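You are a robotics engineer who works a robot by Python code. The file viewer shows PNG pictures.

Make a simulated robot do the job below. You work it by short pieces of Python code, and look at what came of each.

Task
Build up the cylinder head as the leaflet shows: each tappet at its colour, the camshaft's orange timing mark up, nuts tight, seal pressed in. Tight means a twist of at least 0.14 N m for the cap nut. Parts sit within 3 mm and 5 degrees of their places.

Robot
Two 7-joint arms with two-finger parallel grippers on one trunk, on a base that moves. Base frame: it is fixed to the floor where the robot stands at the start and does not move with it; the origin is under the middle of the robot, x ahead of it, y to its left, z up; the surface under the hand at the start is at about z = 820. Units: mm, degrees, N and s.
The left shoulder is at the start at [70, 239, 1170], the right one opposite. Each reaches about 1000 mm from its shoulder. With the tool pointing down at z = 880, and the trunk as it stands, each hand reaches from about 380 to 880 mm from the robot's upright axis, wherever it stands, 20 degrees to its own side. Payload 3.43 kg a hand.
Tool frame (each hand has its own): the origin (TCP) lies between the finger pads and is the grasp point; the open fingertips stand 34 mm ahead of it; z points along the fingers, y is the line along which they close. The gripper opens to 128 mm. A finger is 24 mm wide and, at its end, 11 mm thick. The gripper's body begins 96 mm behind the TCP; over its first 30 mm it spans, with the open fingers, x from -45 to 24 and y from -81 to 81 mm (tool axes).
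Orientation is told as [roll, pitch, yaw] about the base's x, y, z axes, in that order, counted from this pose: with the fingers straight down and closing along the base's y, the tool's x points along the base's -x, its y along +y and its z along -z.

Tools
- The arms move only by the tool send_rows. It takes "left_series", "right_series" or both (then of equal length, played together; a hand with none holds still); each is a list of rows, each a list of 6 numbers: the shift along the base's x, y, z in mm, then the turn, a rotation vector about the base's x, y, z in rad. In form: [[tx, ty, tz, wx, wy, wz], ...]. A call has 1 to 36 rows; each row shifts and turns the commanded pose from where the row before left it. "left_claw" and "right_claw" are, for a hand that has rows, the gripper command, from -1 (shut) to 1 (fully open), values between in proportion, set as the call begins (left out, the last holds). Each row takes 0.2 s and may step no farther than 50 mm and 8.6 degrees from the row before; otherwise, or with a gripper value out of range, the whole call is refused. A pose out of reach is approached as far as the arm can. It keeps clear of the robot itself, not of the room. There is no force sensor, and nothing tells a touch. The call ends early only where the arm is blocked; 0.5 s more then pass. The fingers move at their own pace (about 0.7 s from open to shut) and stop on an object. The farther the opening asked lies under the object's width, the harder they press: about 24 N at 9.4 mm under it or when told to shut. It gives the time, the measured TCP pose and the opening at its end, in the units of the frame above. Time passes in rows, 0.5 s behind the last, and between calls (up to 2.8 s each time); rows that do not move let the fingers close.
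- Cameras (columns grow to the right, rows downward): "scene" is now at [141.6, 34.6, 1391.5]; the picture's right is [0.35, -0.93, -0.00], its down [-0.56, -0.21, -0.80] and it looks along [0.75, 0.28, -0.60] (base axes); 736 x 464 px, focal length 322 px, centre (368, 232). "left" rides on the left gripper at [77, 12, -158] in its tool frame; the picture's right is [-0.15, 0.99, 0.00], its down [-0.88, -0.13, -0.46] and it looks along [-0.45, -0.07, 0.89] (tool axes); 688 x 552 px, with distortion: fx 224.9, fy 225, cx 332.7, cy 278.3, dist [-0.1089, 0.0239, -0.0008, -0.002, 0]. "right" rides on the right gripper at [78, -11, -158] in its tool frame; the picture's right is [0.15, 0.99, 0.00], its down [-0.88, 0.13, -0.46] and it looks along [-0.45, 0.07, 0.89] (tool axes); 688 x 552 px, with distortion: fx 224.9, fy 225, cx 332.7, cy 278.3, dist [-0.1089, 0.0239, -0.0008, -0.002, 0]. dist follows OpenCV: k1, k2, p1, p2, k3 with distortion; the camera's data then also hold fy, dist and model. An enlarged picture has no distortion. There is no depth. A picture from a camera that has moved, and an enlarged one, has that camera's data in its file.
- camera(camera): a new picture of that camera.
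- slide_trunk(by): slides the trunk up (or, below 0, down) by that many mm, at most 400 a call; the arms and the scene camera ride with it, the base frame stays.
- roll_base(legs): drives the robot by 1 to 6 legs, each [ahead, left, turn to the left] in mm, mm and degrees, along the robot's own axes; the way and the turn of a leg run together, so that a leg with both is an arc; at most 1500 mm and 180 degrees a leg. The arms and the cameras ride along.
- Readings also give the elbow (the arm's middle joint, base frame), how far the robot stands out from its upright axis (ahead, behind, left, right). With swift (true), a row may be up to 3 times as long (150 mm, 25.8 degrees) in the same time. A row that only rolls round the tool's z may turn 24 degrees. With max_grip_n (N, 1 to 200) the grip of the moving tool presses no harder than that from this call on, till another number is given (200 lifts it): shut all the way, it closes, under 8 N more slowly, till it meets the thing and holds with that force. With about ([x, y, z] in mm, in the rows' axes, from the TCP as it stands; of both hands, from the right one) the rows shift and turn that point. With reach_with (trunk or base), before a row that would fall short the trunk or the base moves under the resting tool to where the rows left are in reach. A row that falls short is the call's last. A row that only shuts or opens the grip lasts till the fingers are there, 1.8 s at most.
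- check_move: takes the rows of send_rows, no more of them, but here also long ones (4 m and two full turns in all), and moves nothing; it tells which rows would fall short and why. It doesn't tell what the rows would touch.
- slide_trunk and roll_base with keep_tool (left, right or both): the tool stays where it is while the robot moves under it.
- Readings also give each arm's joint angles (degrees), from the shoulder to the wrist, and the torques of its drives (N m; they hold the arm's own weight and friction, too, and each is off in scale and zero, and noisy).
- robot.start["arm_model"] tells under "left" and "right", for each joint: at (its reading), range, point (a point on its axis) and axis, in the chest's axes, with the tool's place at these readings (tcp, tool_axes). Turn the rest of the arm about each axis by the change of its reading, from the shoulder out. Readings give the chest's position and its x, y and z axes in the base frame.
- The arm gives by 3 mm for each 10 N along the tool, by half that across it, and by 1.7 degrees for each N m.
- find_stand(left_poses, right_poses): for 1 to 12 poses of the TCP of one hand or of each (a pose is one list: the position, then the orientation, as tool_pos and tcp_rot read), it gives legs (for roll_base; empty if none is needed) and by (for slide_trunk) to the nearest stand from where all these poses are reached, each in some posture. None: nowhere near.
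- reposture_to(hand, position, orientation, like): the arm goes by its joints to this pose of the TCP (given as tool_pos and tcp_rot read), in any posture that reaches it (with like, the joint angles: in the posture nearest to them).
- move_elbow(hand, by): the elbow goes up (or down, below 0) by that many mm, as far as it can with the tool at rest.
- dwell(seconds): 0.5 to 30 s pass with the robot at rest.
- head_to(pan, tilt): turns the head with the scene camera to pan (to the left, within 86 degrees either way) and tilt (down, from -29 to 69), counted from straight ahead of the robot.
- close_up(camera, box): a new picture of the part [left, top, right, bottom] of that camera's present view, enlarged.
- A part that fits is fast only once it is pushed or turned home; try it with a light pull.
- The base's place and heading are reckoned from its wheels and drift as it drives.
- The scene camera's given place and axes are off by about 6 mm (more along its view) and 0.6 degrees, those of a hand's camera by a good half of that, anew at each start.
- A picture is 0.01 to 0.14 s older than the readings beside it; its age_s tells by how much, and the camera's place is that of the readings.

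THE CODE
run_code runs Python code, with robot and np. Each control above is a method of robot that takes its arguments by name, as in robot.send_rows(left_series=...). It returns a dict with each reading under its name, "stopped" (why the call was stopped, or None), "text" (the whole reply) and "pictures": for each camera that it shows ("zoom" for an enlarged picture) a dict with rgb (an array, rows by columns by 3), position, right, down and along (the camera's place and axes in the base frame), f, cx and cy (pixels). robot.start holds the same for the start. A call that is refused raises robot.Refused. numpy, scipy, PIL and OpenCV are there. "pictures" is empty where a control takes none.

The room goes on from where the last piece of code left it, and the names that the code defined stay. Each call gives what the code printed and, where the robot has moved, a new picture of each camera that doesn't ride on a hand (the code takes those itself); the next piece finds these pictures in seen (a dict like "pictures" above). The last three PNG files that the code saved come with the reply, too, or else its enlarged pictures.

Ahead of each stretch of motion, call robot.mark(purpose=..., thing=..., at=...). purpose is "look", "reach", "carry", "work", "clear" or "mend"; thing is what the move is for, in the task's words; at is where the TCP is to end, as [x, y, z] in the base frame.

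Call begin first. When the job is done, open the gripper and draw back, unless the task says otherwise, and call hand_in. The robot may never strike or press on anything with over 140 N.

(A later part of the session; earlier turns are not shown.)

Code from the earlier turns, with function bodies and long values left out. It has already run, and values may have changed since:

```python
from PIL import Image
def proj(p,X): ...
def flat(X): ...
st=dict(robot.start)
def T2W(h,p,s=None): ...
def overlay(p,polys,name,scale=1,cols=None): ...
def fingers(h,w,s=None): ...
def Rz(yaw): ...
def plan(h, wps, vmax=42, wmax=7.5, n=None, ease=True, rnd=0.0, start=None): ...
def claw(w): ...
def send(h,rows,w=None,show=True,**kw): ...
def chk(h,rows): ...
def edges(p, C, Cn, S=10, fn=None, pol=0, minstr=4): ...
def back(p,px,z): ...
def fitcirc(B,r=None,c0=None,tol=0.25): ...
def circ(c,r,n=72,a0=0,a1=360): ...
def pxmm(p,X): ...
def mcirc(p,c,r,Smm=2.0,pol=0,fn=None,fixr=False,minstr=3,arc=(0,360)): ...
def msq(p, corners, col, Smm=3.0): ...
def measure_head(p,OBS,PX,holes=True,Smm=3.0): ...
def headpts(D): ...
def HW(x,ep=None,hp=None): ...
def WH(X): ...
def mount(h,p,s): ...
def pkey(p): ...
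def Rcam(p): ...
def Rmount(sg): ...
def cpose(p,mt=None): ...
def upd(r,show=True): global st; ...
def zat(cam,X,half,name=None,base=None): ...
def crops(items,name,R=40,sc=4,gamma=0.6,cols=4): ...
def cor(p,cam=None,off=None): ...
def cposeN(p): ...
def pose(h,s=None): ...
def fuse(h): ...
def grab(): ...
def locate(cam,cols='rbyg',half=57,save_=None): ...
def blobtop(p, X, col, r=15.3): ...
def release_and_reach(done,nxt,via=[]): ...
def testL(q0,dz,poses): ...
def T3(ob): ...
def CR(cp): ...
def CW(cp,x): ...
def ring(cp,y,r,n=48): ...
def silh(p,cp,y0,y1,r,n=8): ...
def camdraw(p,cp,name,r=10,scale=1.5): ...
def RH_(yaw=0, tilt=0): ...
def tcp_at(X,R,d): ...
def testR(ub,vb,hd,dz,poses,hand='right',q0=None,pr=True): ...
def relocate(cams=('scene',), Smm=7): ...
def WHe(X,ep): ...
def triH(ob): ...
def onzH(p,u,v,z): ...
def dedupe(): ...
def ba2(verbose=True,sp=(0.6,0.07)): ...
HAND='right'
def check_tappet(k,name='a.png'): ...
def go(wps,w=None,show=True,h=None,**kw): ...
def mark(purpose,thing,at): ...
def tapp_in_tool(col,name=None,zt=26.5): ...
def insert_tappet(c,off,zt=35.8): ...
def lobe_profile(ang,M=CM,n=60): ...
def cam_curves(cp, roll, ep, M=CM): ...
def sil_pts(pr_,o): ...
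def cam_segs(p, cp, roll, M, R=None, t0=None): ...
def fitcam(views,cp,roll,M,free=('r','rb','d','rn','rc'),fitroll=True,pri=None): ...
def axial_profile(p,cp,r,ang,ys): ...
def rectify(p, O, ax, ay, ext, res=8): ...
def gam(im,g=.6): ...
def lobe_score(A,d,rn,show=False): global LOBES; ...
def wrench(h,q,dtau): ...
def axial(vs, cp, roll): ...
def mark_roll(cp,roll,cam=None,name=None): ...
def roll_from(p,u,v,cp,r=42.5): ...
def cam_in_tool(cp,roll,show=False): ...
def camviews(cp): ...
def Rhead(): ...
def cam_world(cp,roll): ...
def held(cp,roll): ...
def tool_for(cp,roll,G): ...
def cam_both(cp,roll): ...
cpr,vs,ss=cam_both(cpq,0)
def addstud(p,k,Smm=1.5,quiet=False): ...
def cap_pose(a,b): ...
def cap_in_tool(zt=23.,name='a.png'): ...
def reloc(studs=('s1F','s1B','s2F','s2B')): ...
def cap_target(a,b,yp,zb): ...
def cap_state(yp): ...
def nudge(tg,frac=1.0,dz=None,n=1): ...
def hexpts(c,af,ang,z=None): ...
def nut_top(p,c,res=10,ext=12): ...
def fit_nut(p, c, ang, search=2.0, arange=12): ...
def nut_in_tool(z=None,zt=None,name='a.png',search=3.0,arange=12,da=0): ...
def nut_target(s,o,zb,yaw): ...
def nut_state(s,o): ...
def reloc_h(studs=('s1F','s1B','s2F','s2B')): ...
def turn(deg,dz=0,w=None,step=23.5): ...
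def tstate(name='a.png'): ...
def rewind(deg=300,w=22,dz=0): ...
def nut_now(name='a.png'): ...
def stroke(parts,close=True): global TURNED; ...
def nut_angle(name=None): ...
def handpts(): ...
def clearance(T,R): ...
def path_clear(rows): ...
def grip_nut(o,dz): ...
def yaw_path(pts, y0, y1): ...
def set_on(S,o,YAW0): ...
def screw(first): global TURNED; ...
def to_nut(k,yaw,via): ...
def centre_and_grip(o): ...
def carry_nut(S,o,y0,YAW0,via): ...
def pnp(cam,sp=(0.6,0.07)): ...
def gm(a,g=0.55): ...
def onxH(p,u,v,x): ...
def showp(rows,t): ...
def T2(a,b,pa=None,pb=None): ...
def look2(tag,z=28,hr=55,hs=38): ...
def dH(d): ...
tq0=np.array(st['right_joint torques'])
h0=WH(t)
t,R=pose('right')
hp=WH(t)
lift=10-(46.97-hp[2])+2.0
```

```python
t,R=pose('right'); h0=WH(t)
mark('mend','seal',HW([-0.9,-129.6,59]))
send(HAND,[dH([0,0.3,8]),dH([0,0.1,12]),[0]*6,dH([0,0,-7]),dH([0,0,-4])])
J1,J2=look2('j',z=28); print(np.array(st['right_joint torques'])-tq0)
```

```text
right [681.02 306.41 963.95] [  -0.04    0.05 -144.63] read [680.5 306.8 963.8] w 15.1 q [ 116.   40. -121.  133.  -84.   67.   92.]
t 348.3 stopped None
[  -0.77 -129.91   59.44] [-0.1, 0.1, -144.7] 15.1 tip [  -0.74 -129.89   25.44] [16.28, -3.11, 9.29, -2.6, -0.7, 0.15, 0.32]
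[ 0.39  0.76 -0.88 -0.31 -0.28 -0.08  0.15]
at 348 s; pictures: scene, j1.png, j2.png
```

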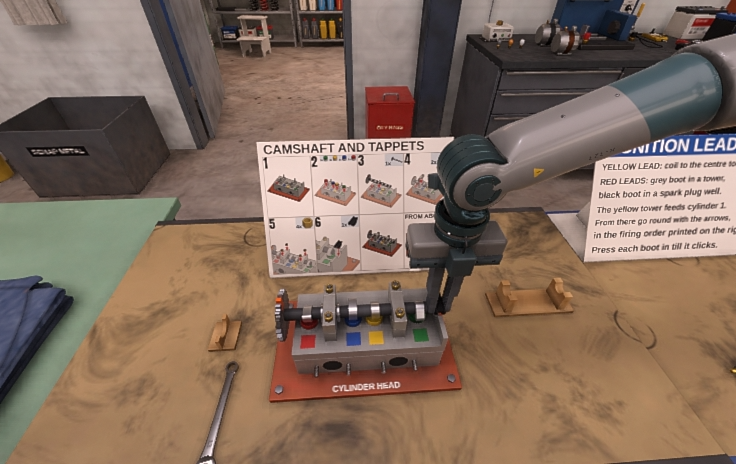

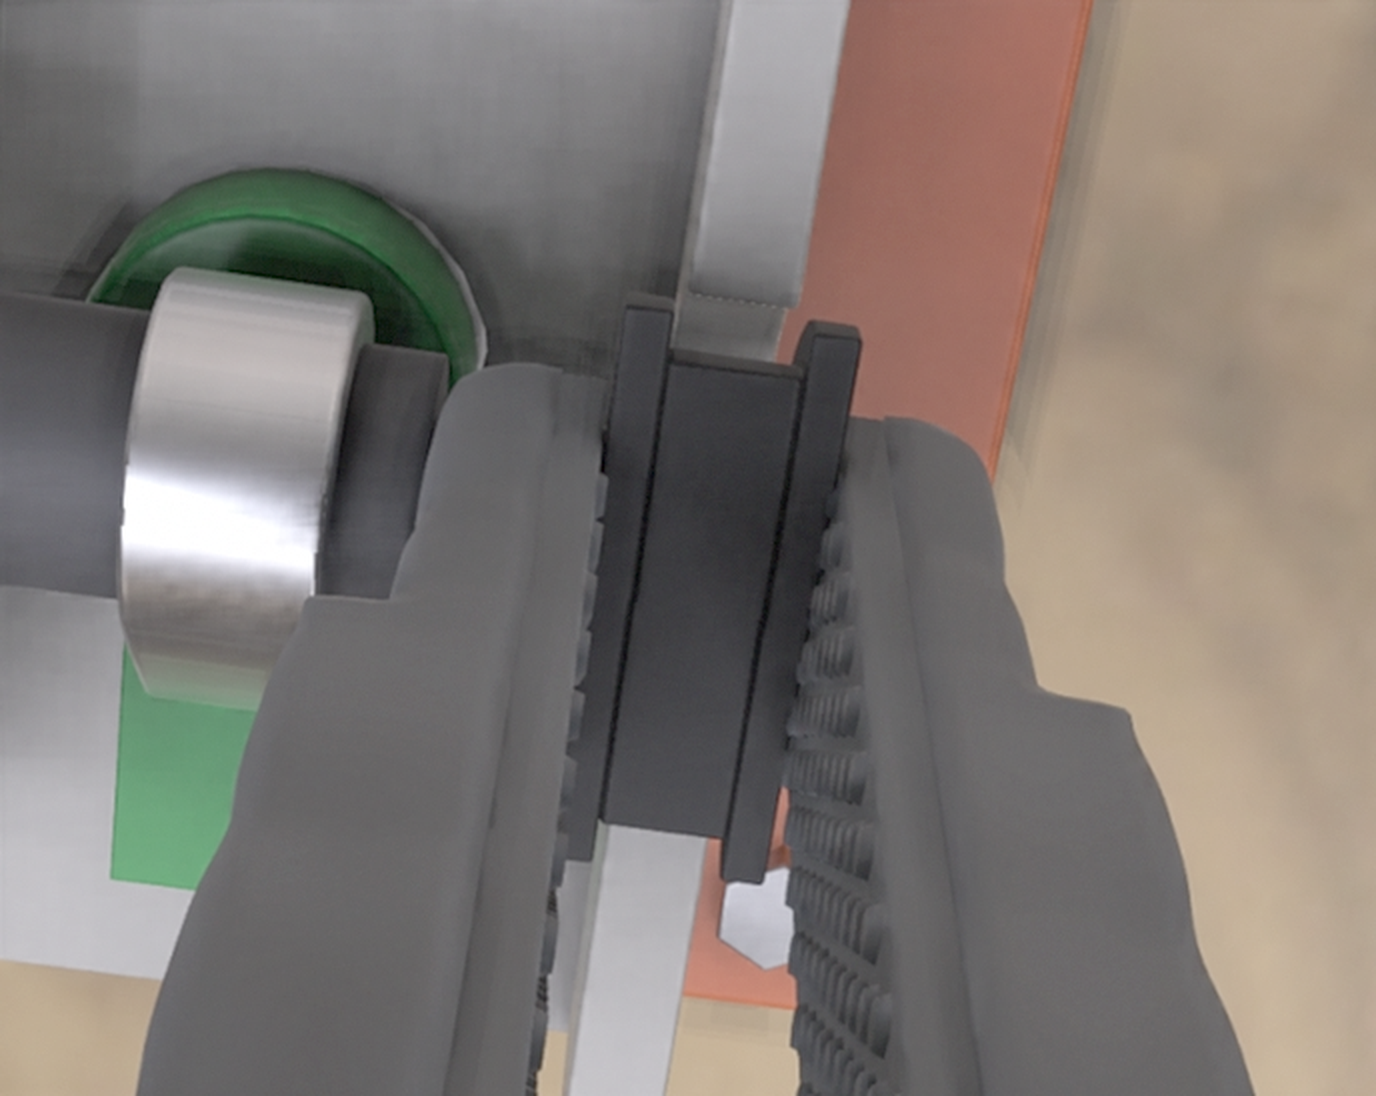

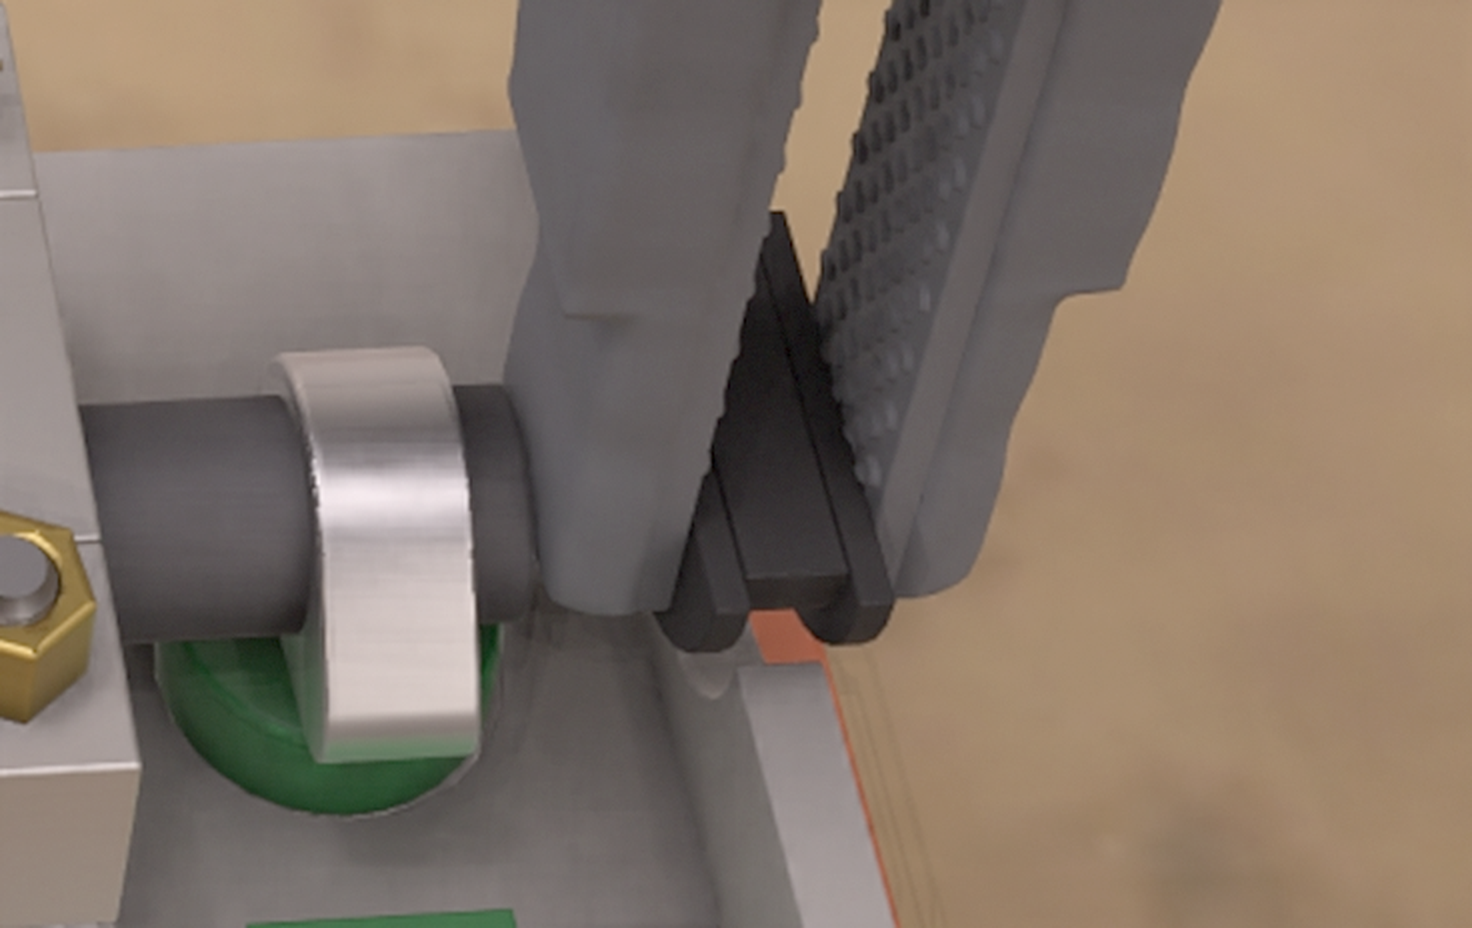

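```python
mark('work','seal',HW([-0.9,-129.6,46.2]))
send(HAND,[dH([0,0.2,-3]),dH([0,0,-5]),dH([0,0,-5]),dH([0,0,-5]),dH([0,0,-3.9]),[0]*6])
t,R=pose('right'); hp=WH(t); print('pressed',hp,np.array(st['right_joint torques'])-tq0)
assert abs(hp[2]-46.22)<0.6
mark('work','seal',HW(hp))
send(HAND,[dH([0,0,7]),dH([0,0,2.5]),dH([0,0,1.5]),[0]*6])
K1,K2=look2('k',z=24); print(np.array(st['right_joint torques'])-tq0)
```

```text
right [680.47 306.84 951.22] [   0.02    0.29 -144.6 ] read [679.6 307.2 951. ] w 15.1 q [ 114.   40. -121.  133.  -86.   67.   92.]
t 349.7 stopped None
pressed [  -0.97 -129.24   46.7 ] [-7.69 -1.26 -7.51  0.06  0.01 -0.78 -0.03]
left [ 187.93  814.79 1130.69] [ 0.03  0.01 -4.36] read [ 188.7  815.  1131.5] w 51.8 q [ -23.   96.   49.  117.  107. -110.  -12.]
t 350.6 stopped None
[  -0.9  -129.27   46.73] [0.1, 0.1, -144.6] 15.1 tip [  -0.82 -129.31   12.73] [17.4, -2.26, 12.12, -3.68, -0.61, 0.26, 0.27]
[ 1.51  1.61  1.95 -1.39 -0.19  0.03  0.1 ]
at 351 s; pictures: scene, k1.png, k2.png
```

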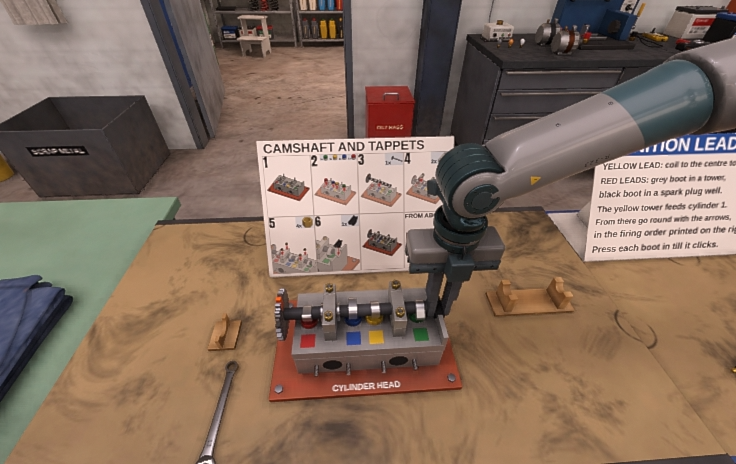

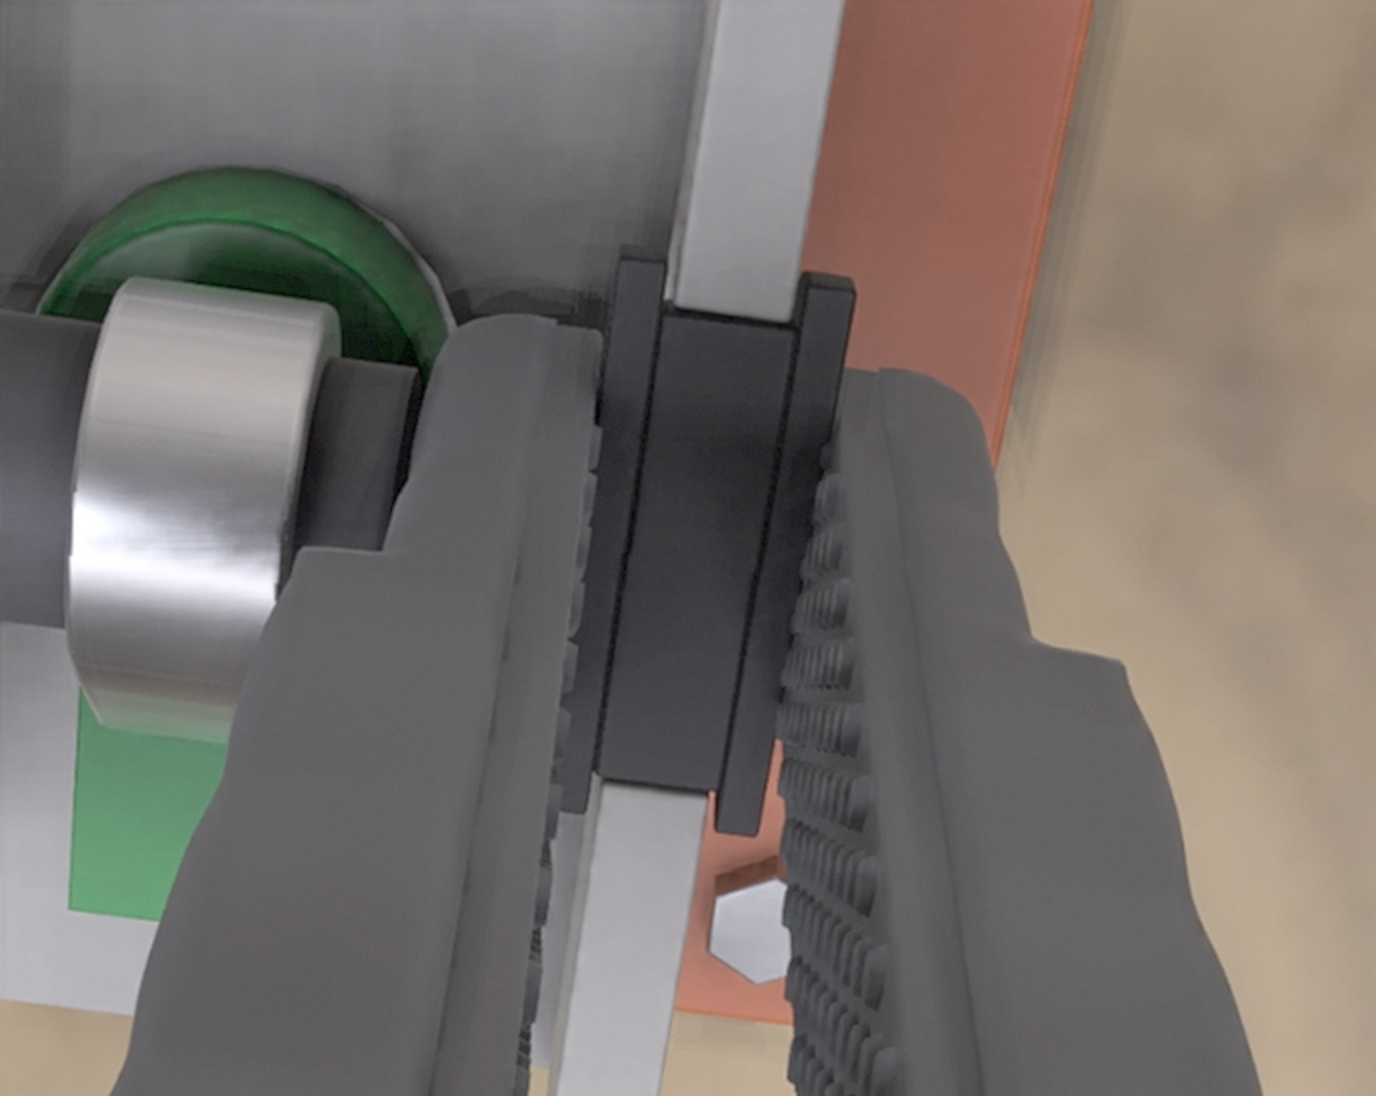

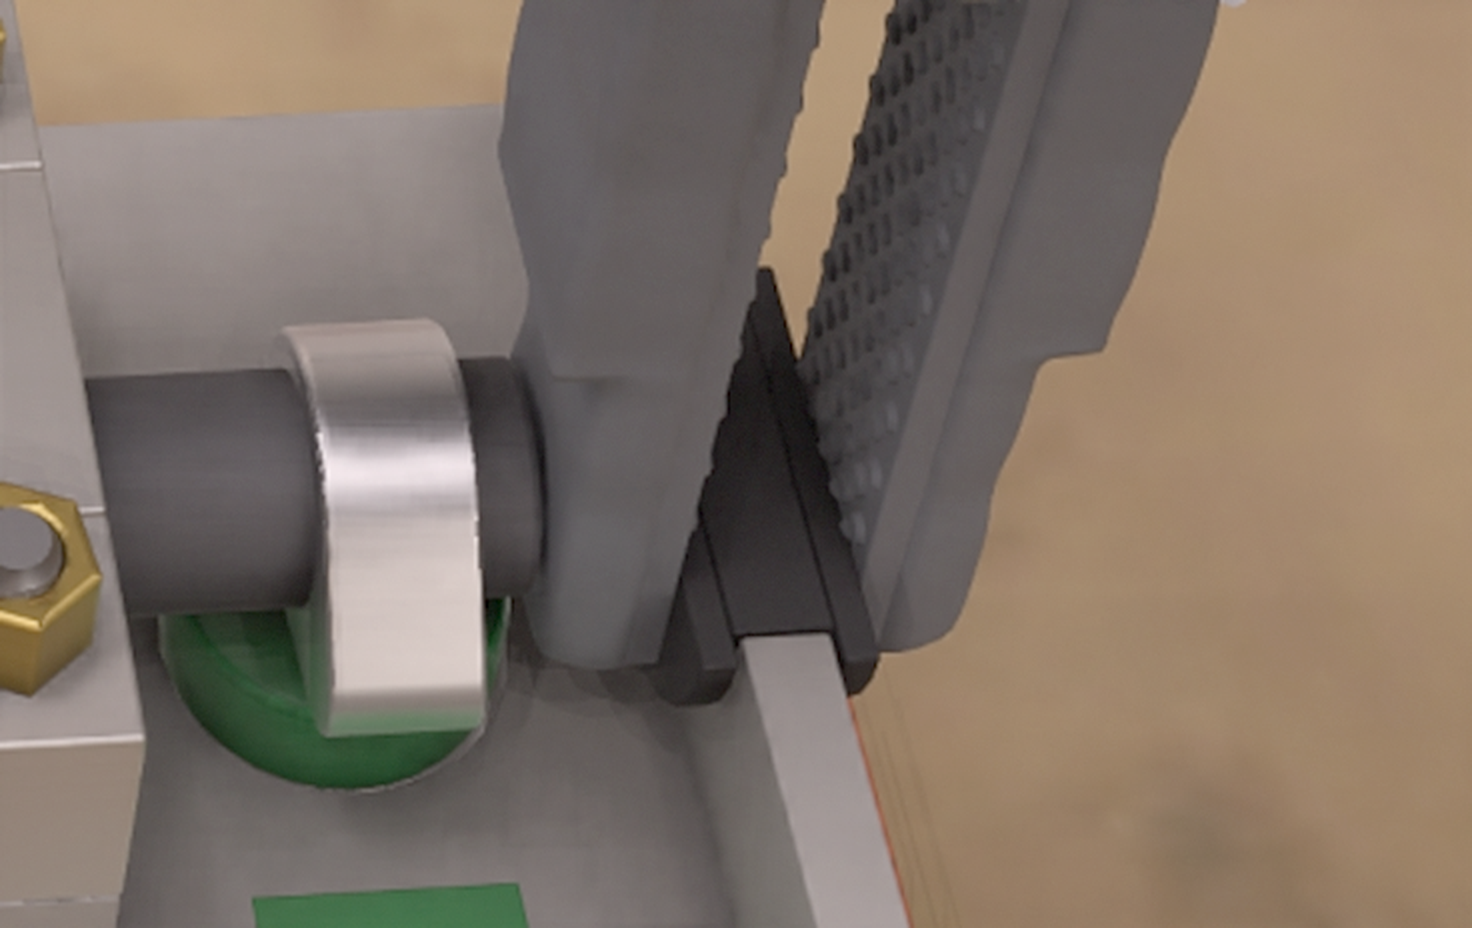

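```python
t,R=pose('right'); h0=WH(t)
mark('clear','seal',HW([h0[0],h0[1]-0.3,95]))
send(HAND,[[0]*6],w=19)
print(WH(pose('right')[0]),st['right_width'])
assert st['right_width']>17.5
send(HAND,[dH([0,-0.4,6]),dH([0,0,16]),dH([0,0,24])])
L1_,L2_=look2('l',z=24,hr=60,hs=45)
```

```text
right [681.25 307.59 952.24] [   0.14    0.13 -144.63] read [680.8 307.5 952.1] w 18.8 q [ 116.   40. -122.  133.  -86.   66.   92.]
t 351.6 stopped None
[   0.11 -129.08   47.73] 18.8
right [680.62 306.73 997.23] [   0.15    0.03 -144.6 ] read [680.1 307.  996.6] w 18.8 q [ 120.   41. -119.  133.  -79.   70.   89.]
t 352.9 stopped None
[  -0.91 -129.42   92.71] [0.2, 0.1, -144.6] 18.8 tip [  -0.89 -129.51   58.72] [17.52, -5.55, 11.13, -3.75, -0.21, 0.31, 0.11]
at 353 s; pictures: scene, l1.png, l2.png
```

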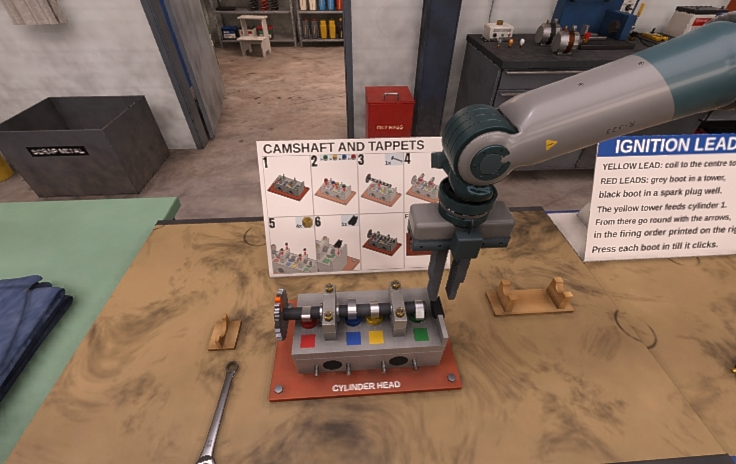

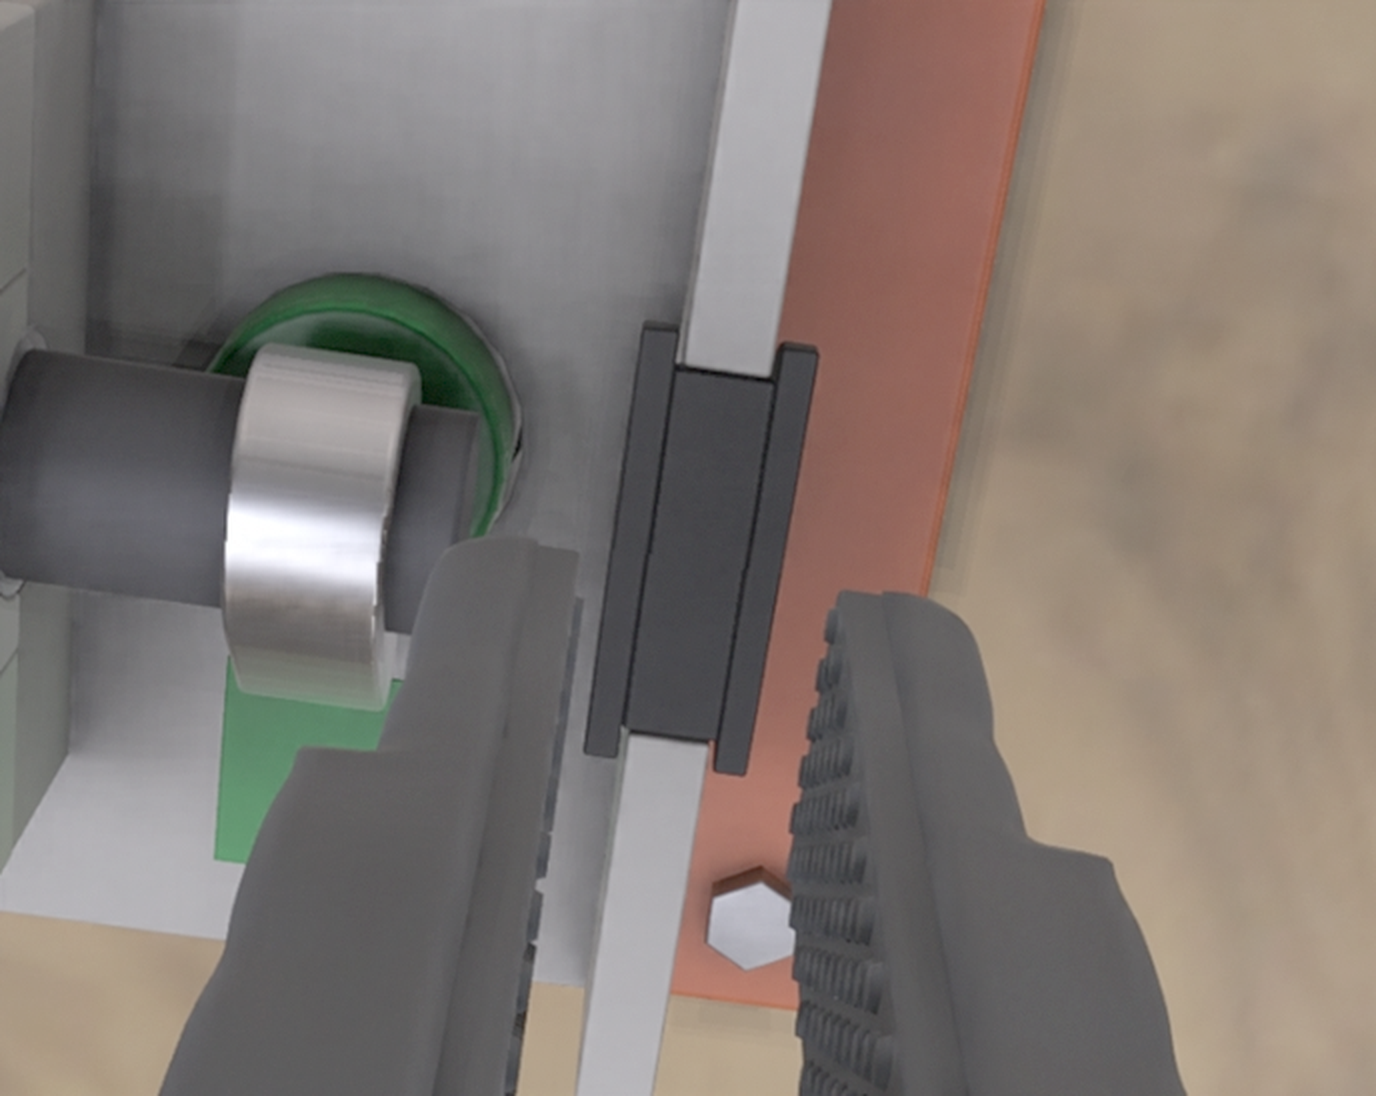

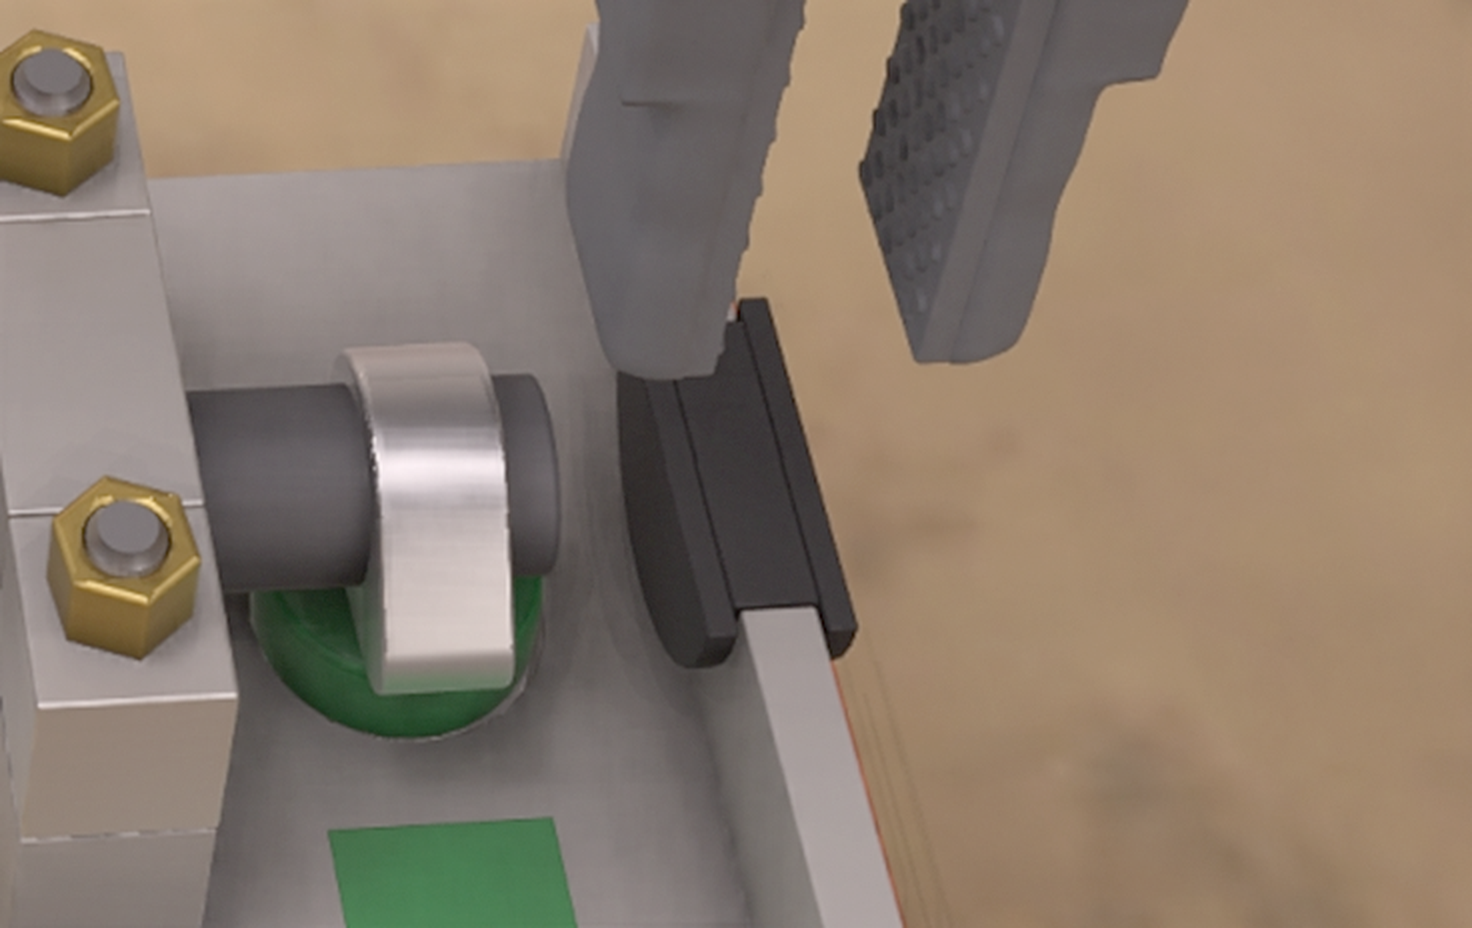

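```python
t,R=pose('right'); h0=WH(t)
end=np.array([-50,-250,200.])
wps=[(HW([h0[0],h0[1]-10,135]),None),(HW(end),None)]
rows=plan('right',wps,rnd=0.8); showp(rows,t); print(path_clear(rows))
r=robot.check_move(right_series=rows); print(r['text'][:400])
```

```text
[[-1, -134, 112], [-8, -154, 141], [-21, -184, 161], [-35, -216, 180], [-45, -239, 193], [-50, -250, 200]]
[220.0, 240.1, 261.4, 283.0, 298.2, 305.9]
every row is in reach
at 353 s; pictures: scene
```

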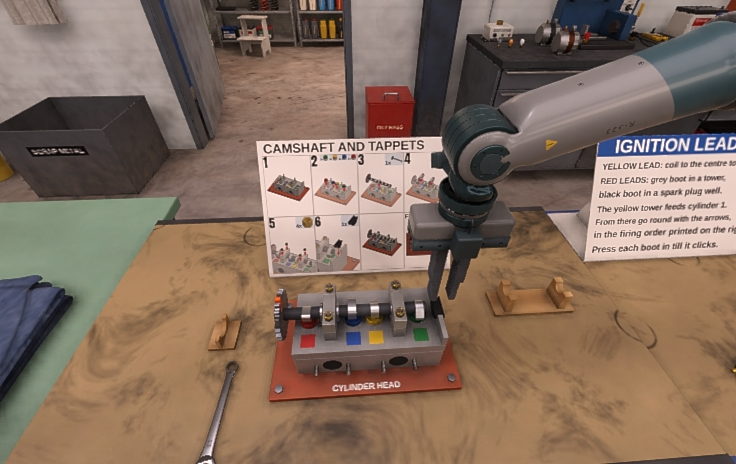

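```python
end=np.array([-20,-200,215.])
mark('clear','seal',HW(end))
wps=[(HW([h0[0],h0[1]-6,140]),None),(HW(end),None)]
go(wps,w=70,rnd=0.8)
print(WH(pose('right')[0]),st['right_width'],st['right_elbow'])
Z1=zat('scene',HW([0,0,20]),135); Image.fromarray(gm(Z1['rgb'],0.8)).resize((1472,928),Image.LANCZOS).save('z1.png')
Z2=robot.close_up(camera='scene',box=[250,130,470,282])['pictures']['zoom']; Image.fromarray(np.asarray(Z2['rgb']).astype(np.uint8)).resize((Z2['rgb'].shape[1]*2,Z2['rgb'].shape[0]*2),Image.LANCZOS).save('z2.png')
Z3=zat('right',HW([0,-20,25]),150); Image.fromarray(gm(Z3['rgb'],0.8)).resize((1376,1096),Image.LANCZOS).save('z3.png')
print('mark',mark_roll(cpr,0,'scene')[3])
```

```text
right [ 707.04  238.55 1120.42] [   0.13   -0.01 -144.56] read [ 706.5  239.  1120.5] w 70.1 q [ 135.   53. -113.  131.  -62.   84.   76.]
t 354.6 stopped None
[ -18.95 -200.28  215.9 ] 70.1 [800.7, -86.7, 1377.0]
mark (-0.8, 139.0)
at 355 s; pictures: scene, z1.png, z2.png, z3.png
```

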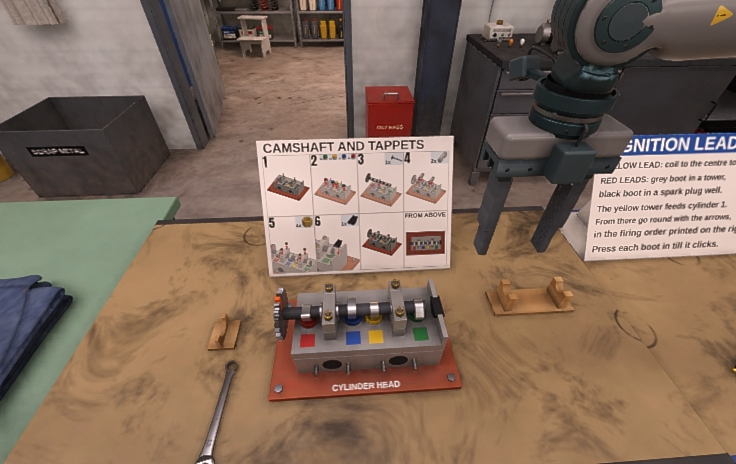

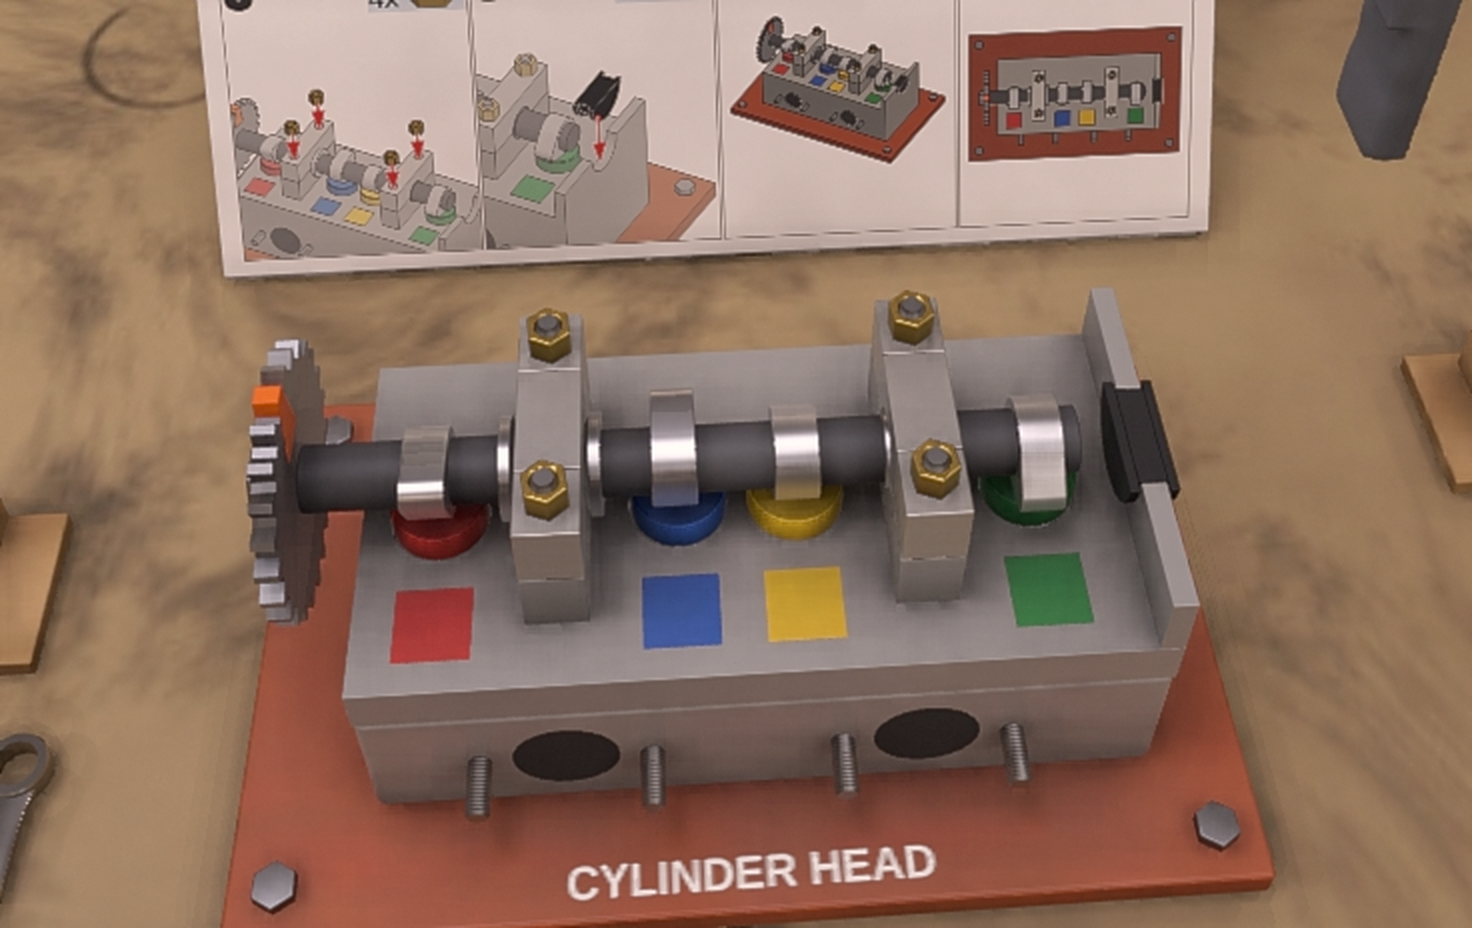

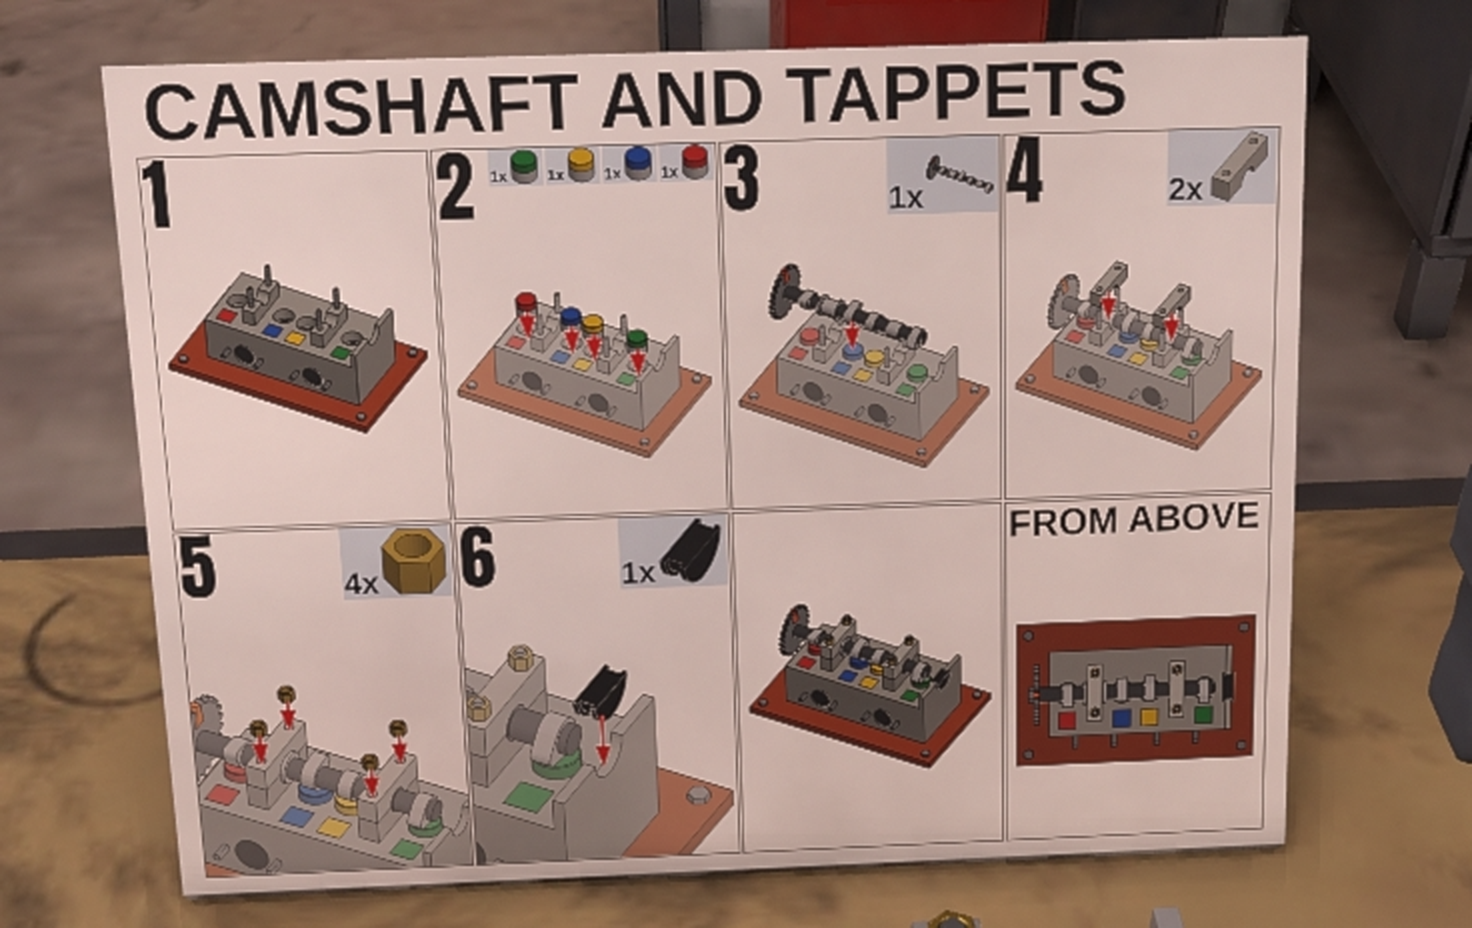

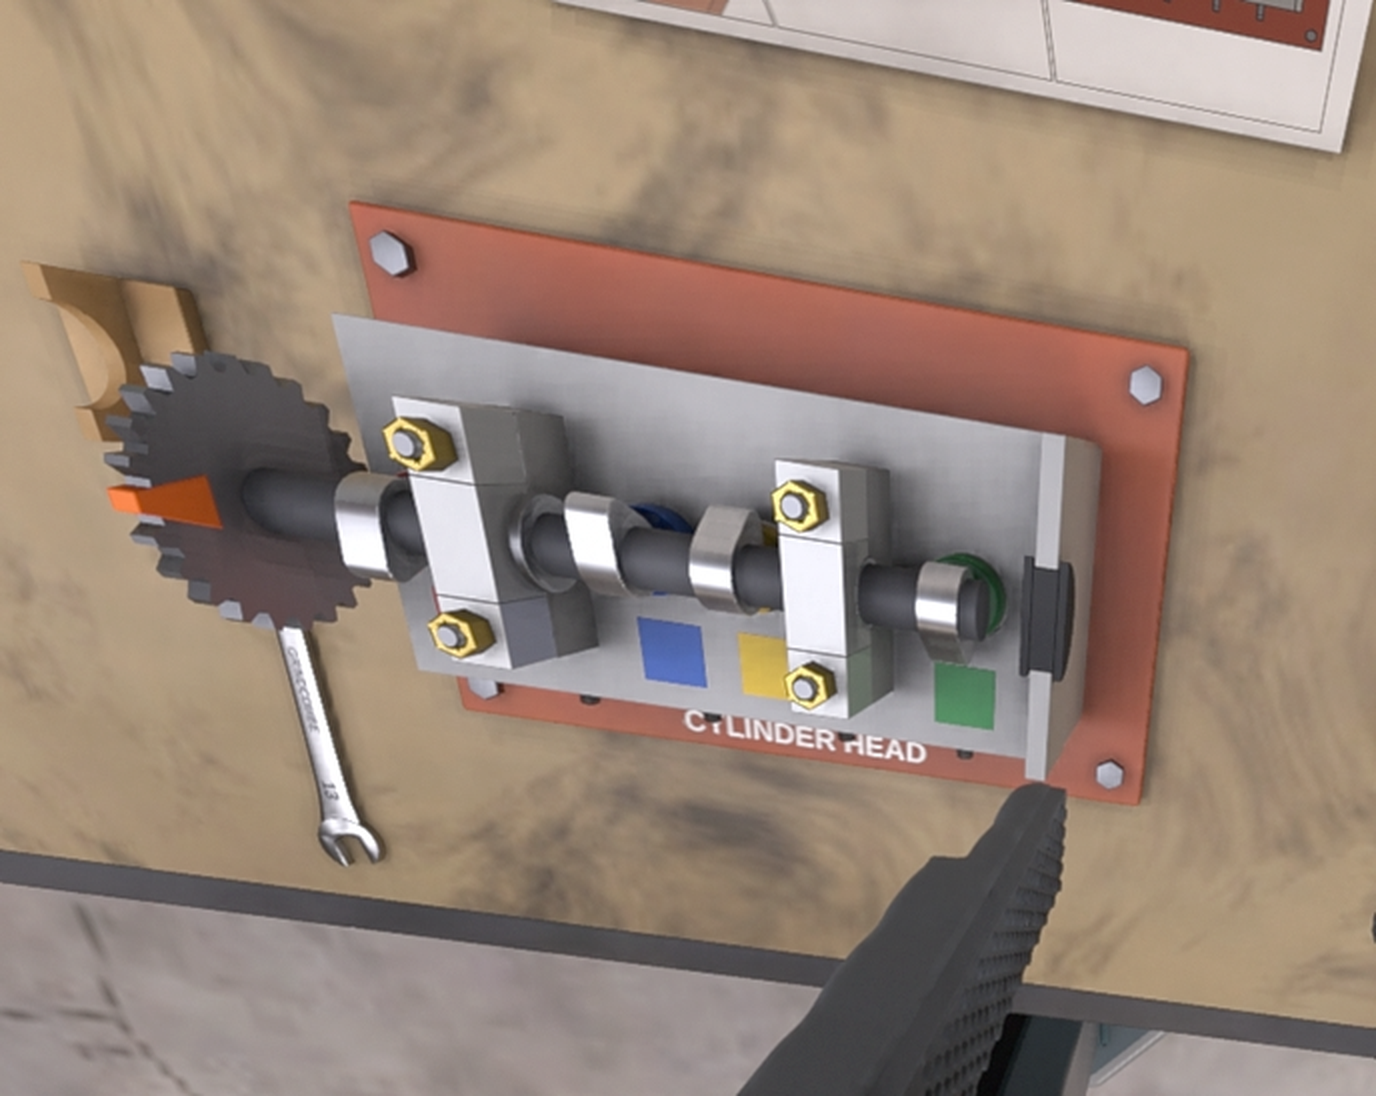

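```python
Y1=zat('scene',HW([0,57,35]),36); Image.fromarray(gm(Y1['rgb'],0.8)).resize((1472,928),Image.LANCZOS).save('y1.png')
Y2=zat('scene',HW([0,-57,45]),36); Image.fromarray(gm(Y2['rgb'],0.8)).resize((1472,928),Image.LANCZOS).save('y2.png')
for X in ([0,67,37],[0,47,37],[0,70,37],[0,44,37],[0,73,37],[0,41,37],[-40,67,49],[-40,47,49]):
    print(X,(2*np.array(proj(cor(Y1),HW(X)))).round(0))
print('mark',mark_roll(cpr,0,'scene')[3])
```

```text
[0, 67, 37] [611. 456.]
[0, 47, 37] [856. 443.]
[0, 70, 37] [574. 458.]
[0, 44, 37] [892. 441.]
[0, 73, 37] [537. 459.]
[0, 41, 37] [929. 439.]
[-40, 67, 49] [579. 807.]
[-40, 47, 49] [842. 793.]
mark (-0.8, 139.0)
at 355 s; pictures: y1.png, y2.png
```

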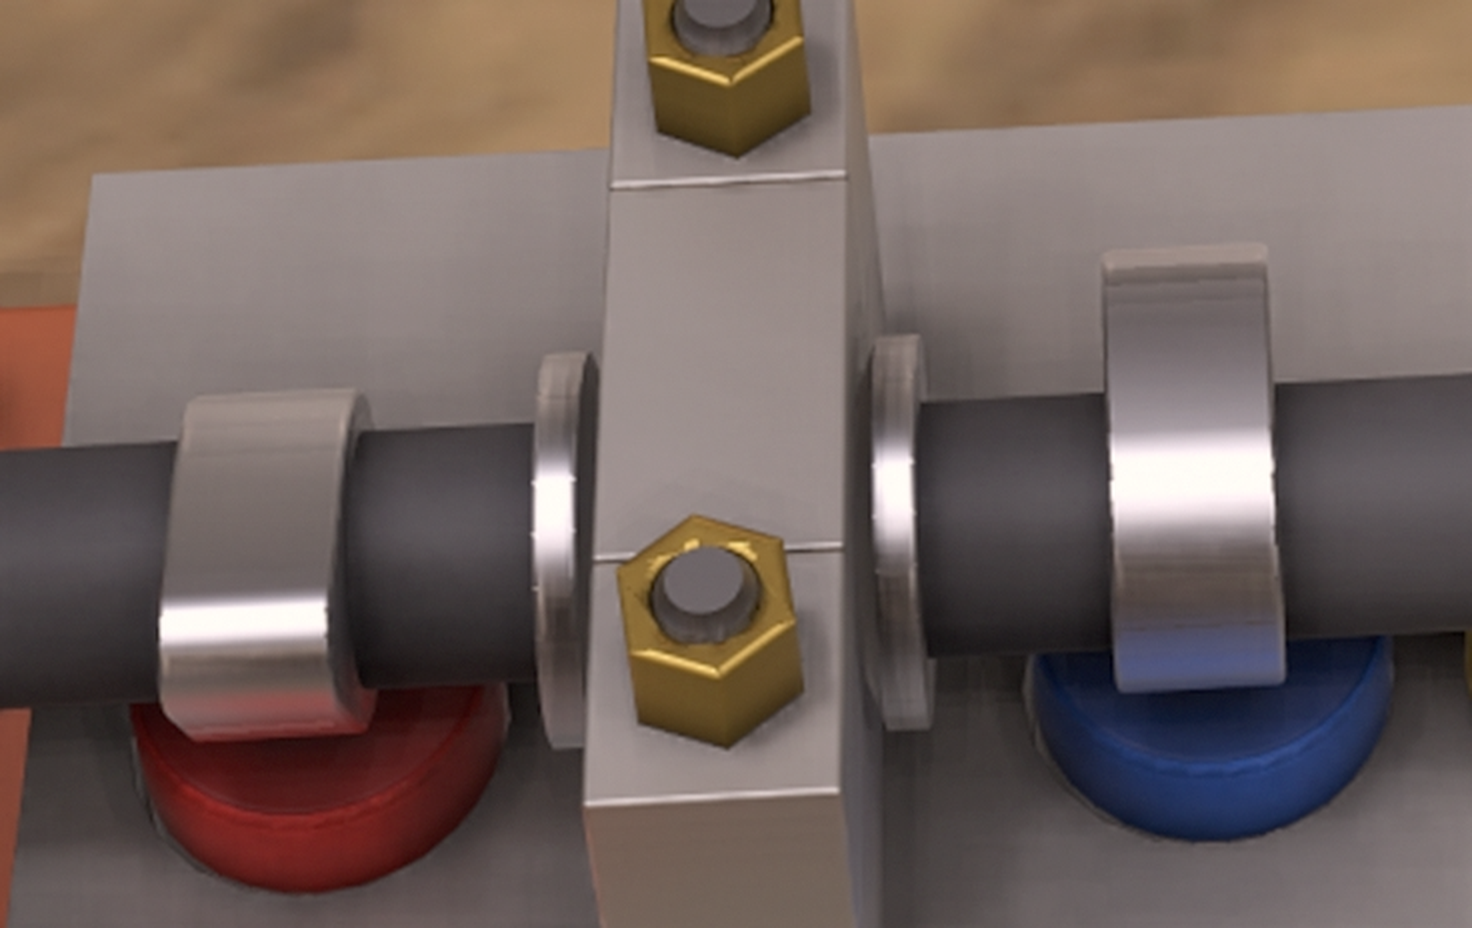

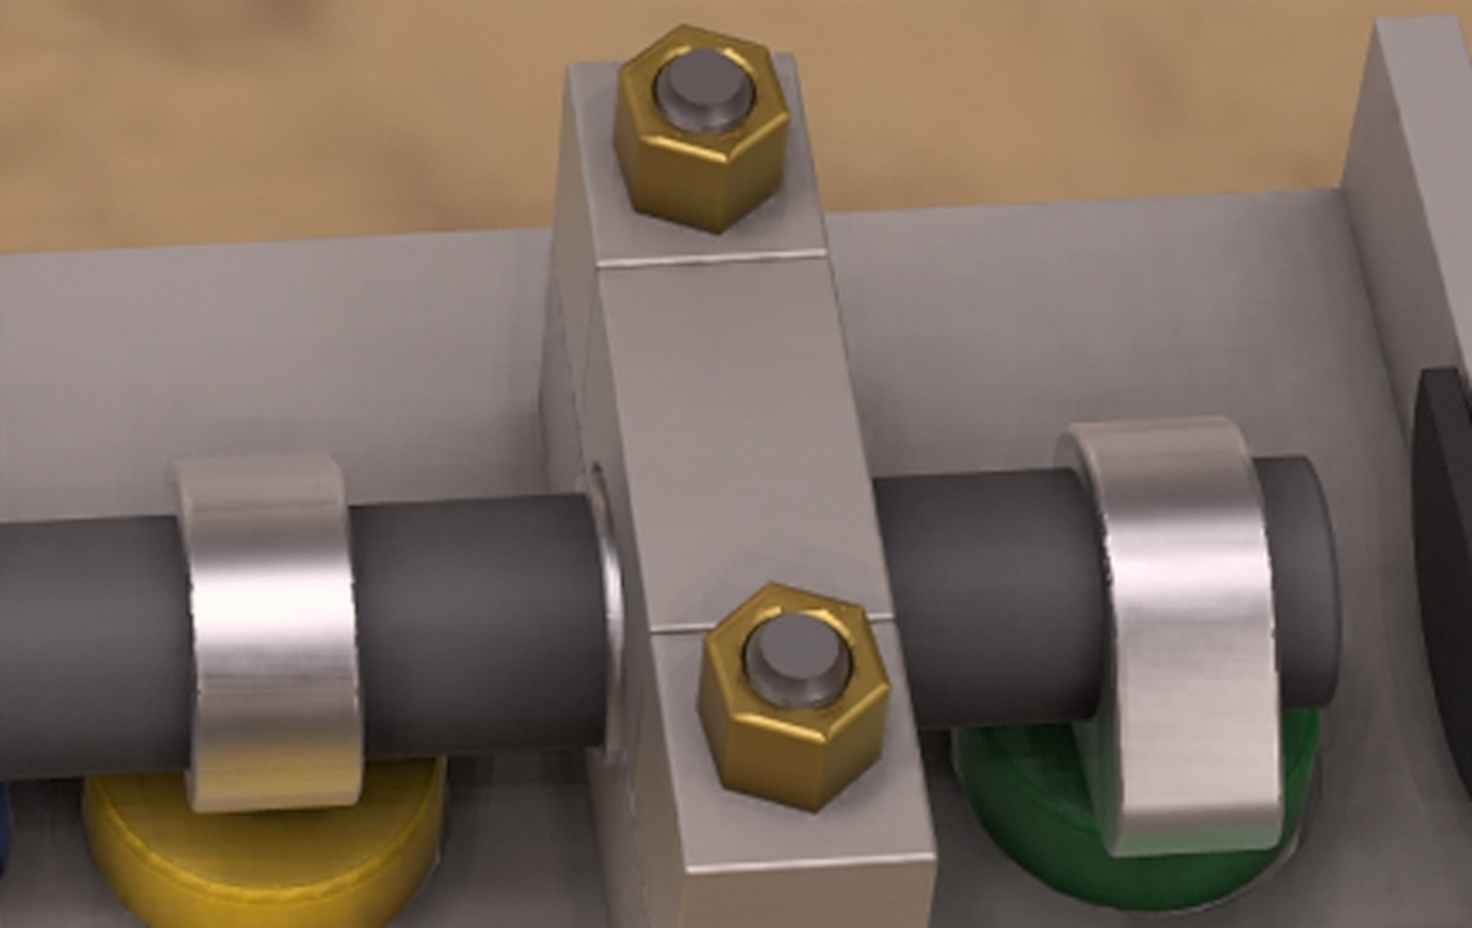

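Request:
hand_in()

```text
Handed in.
```

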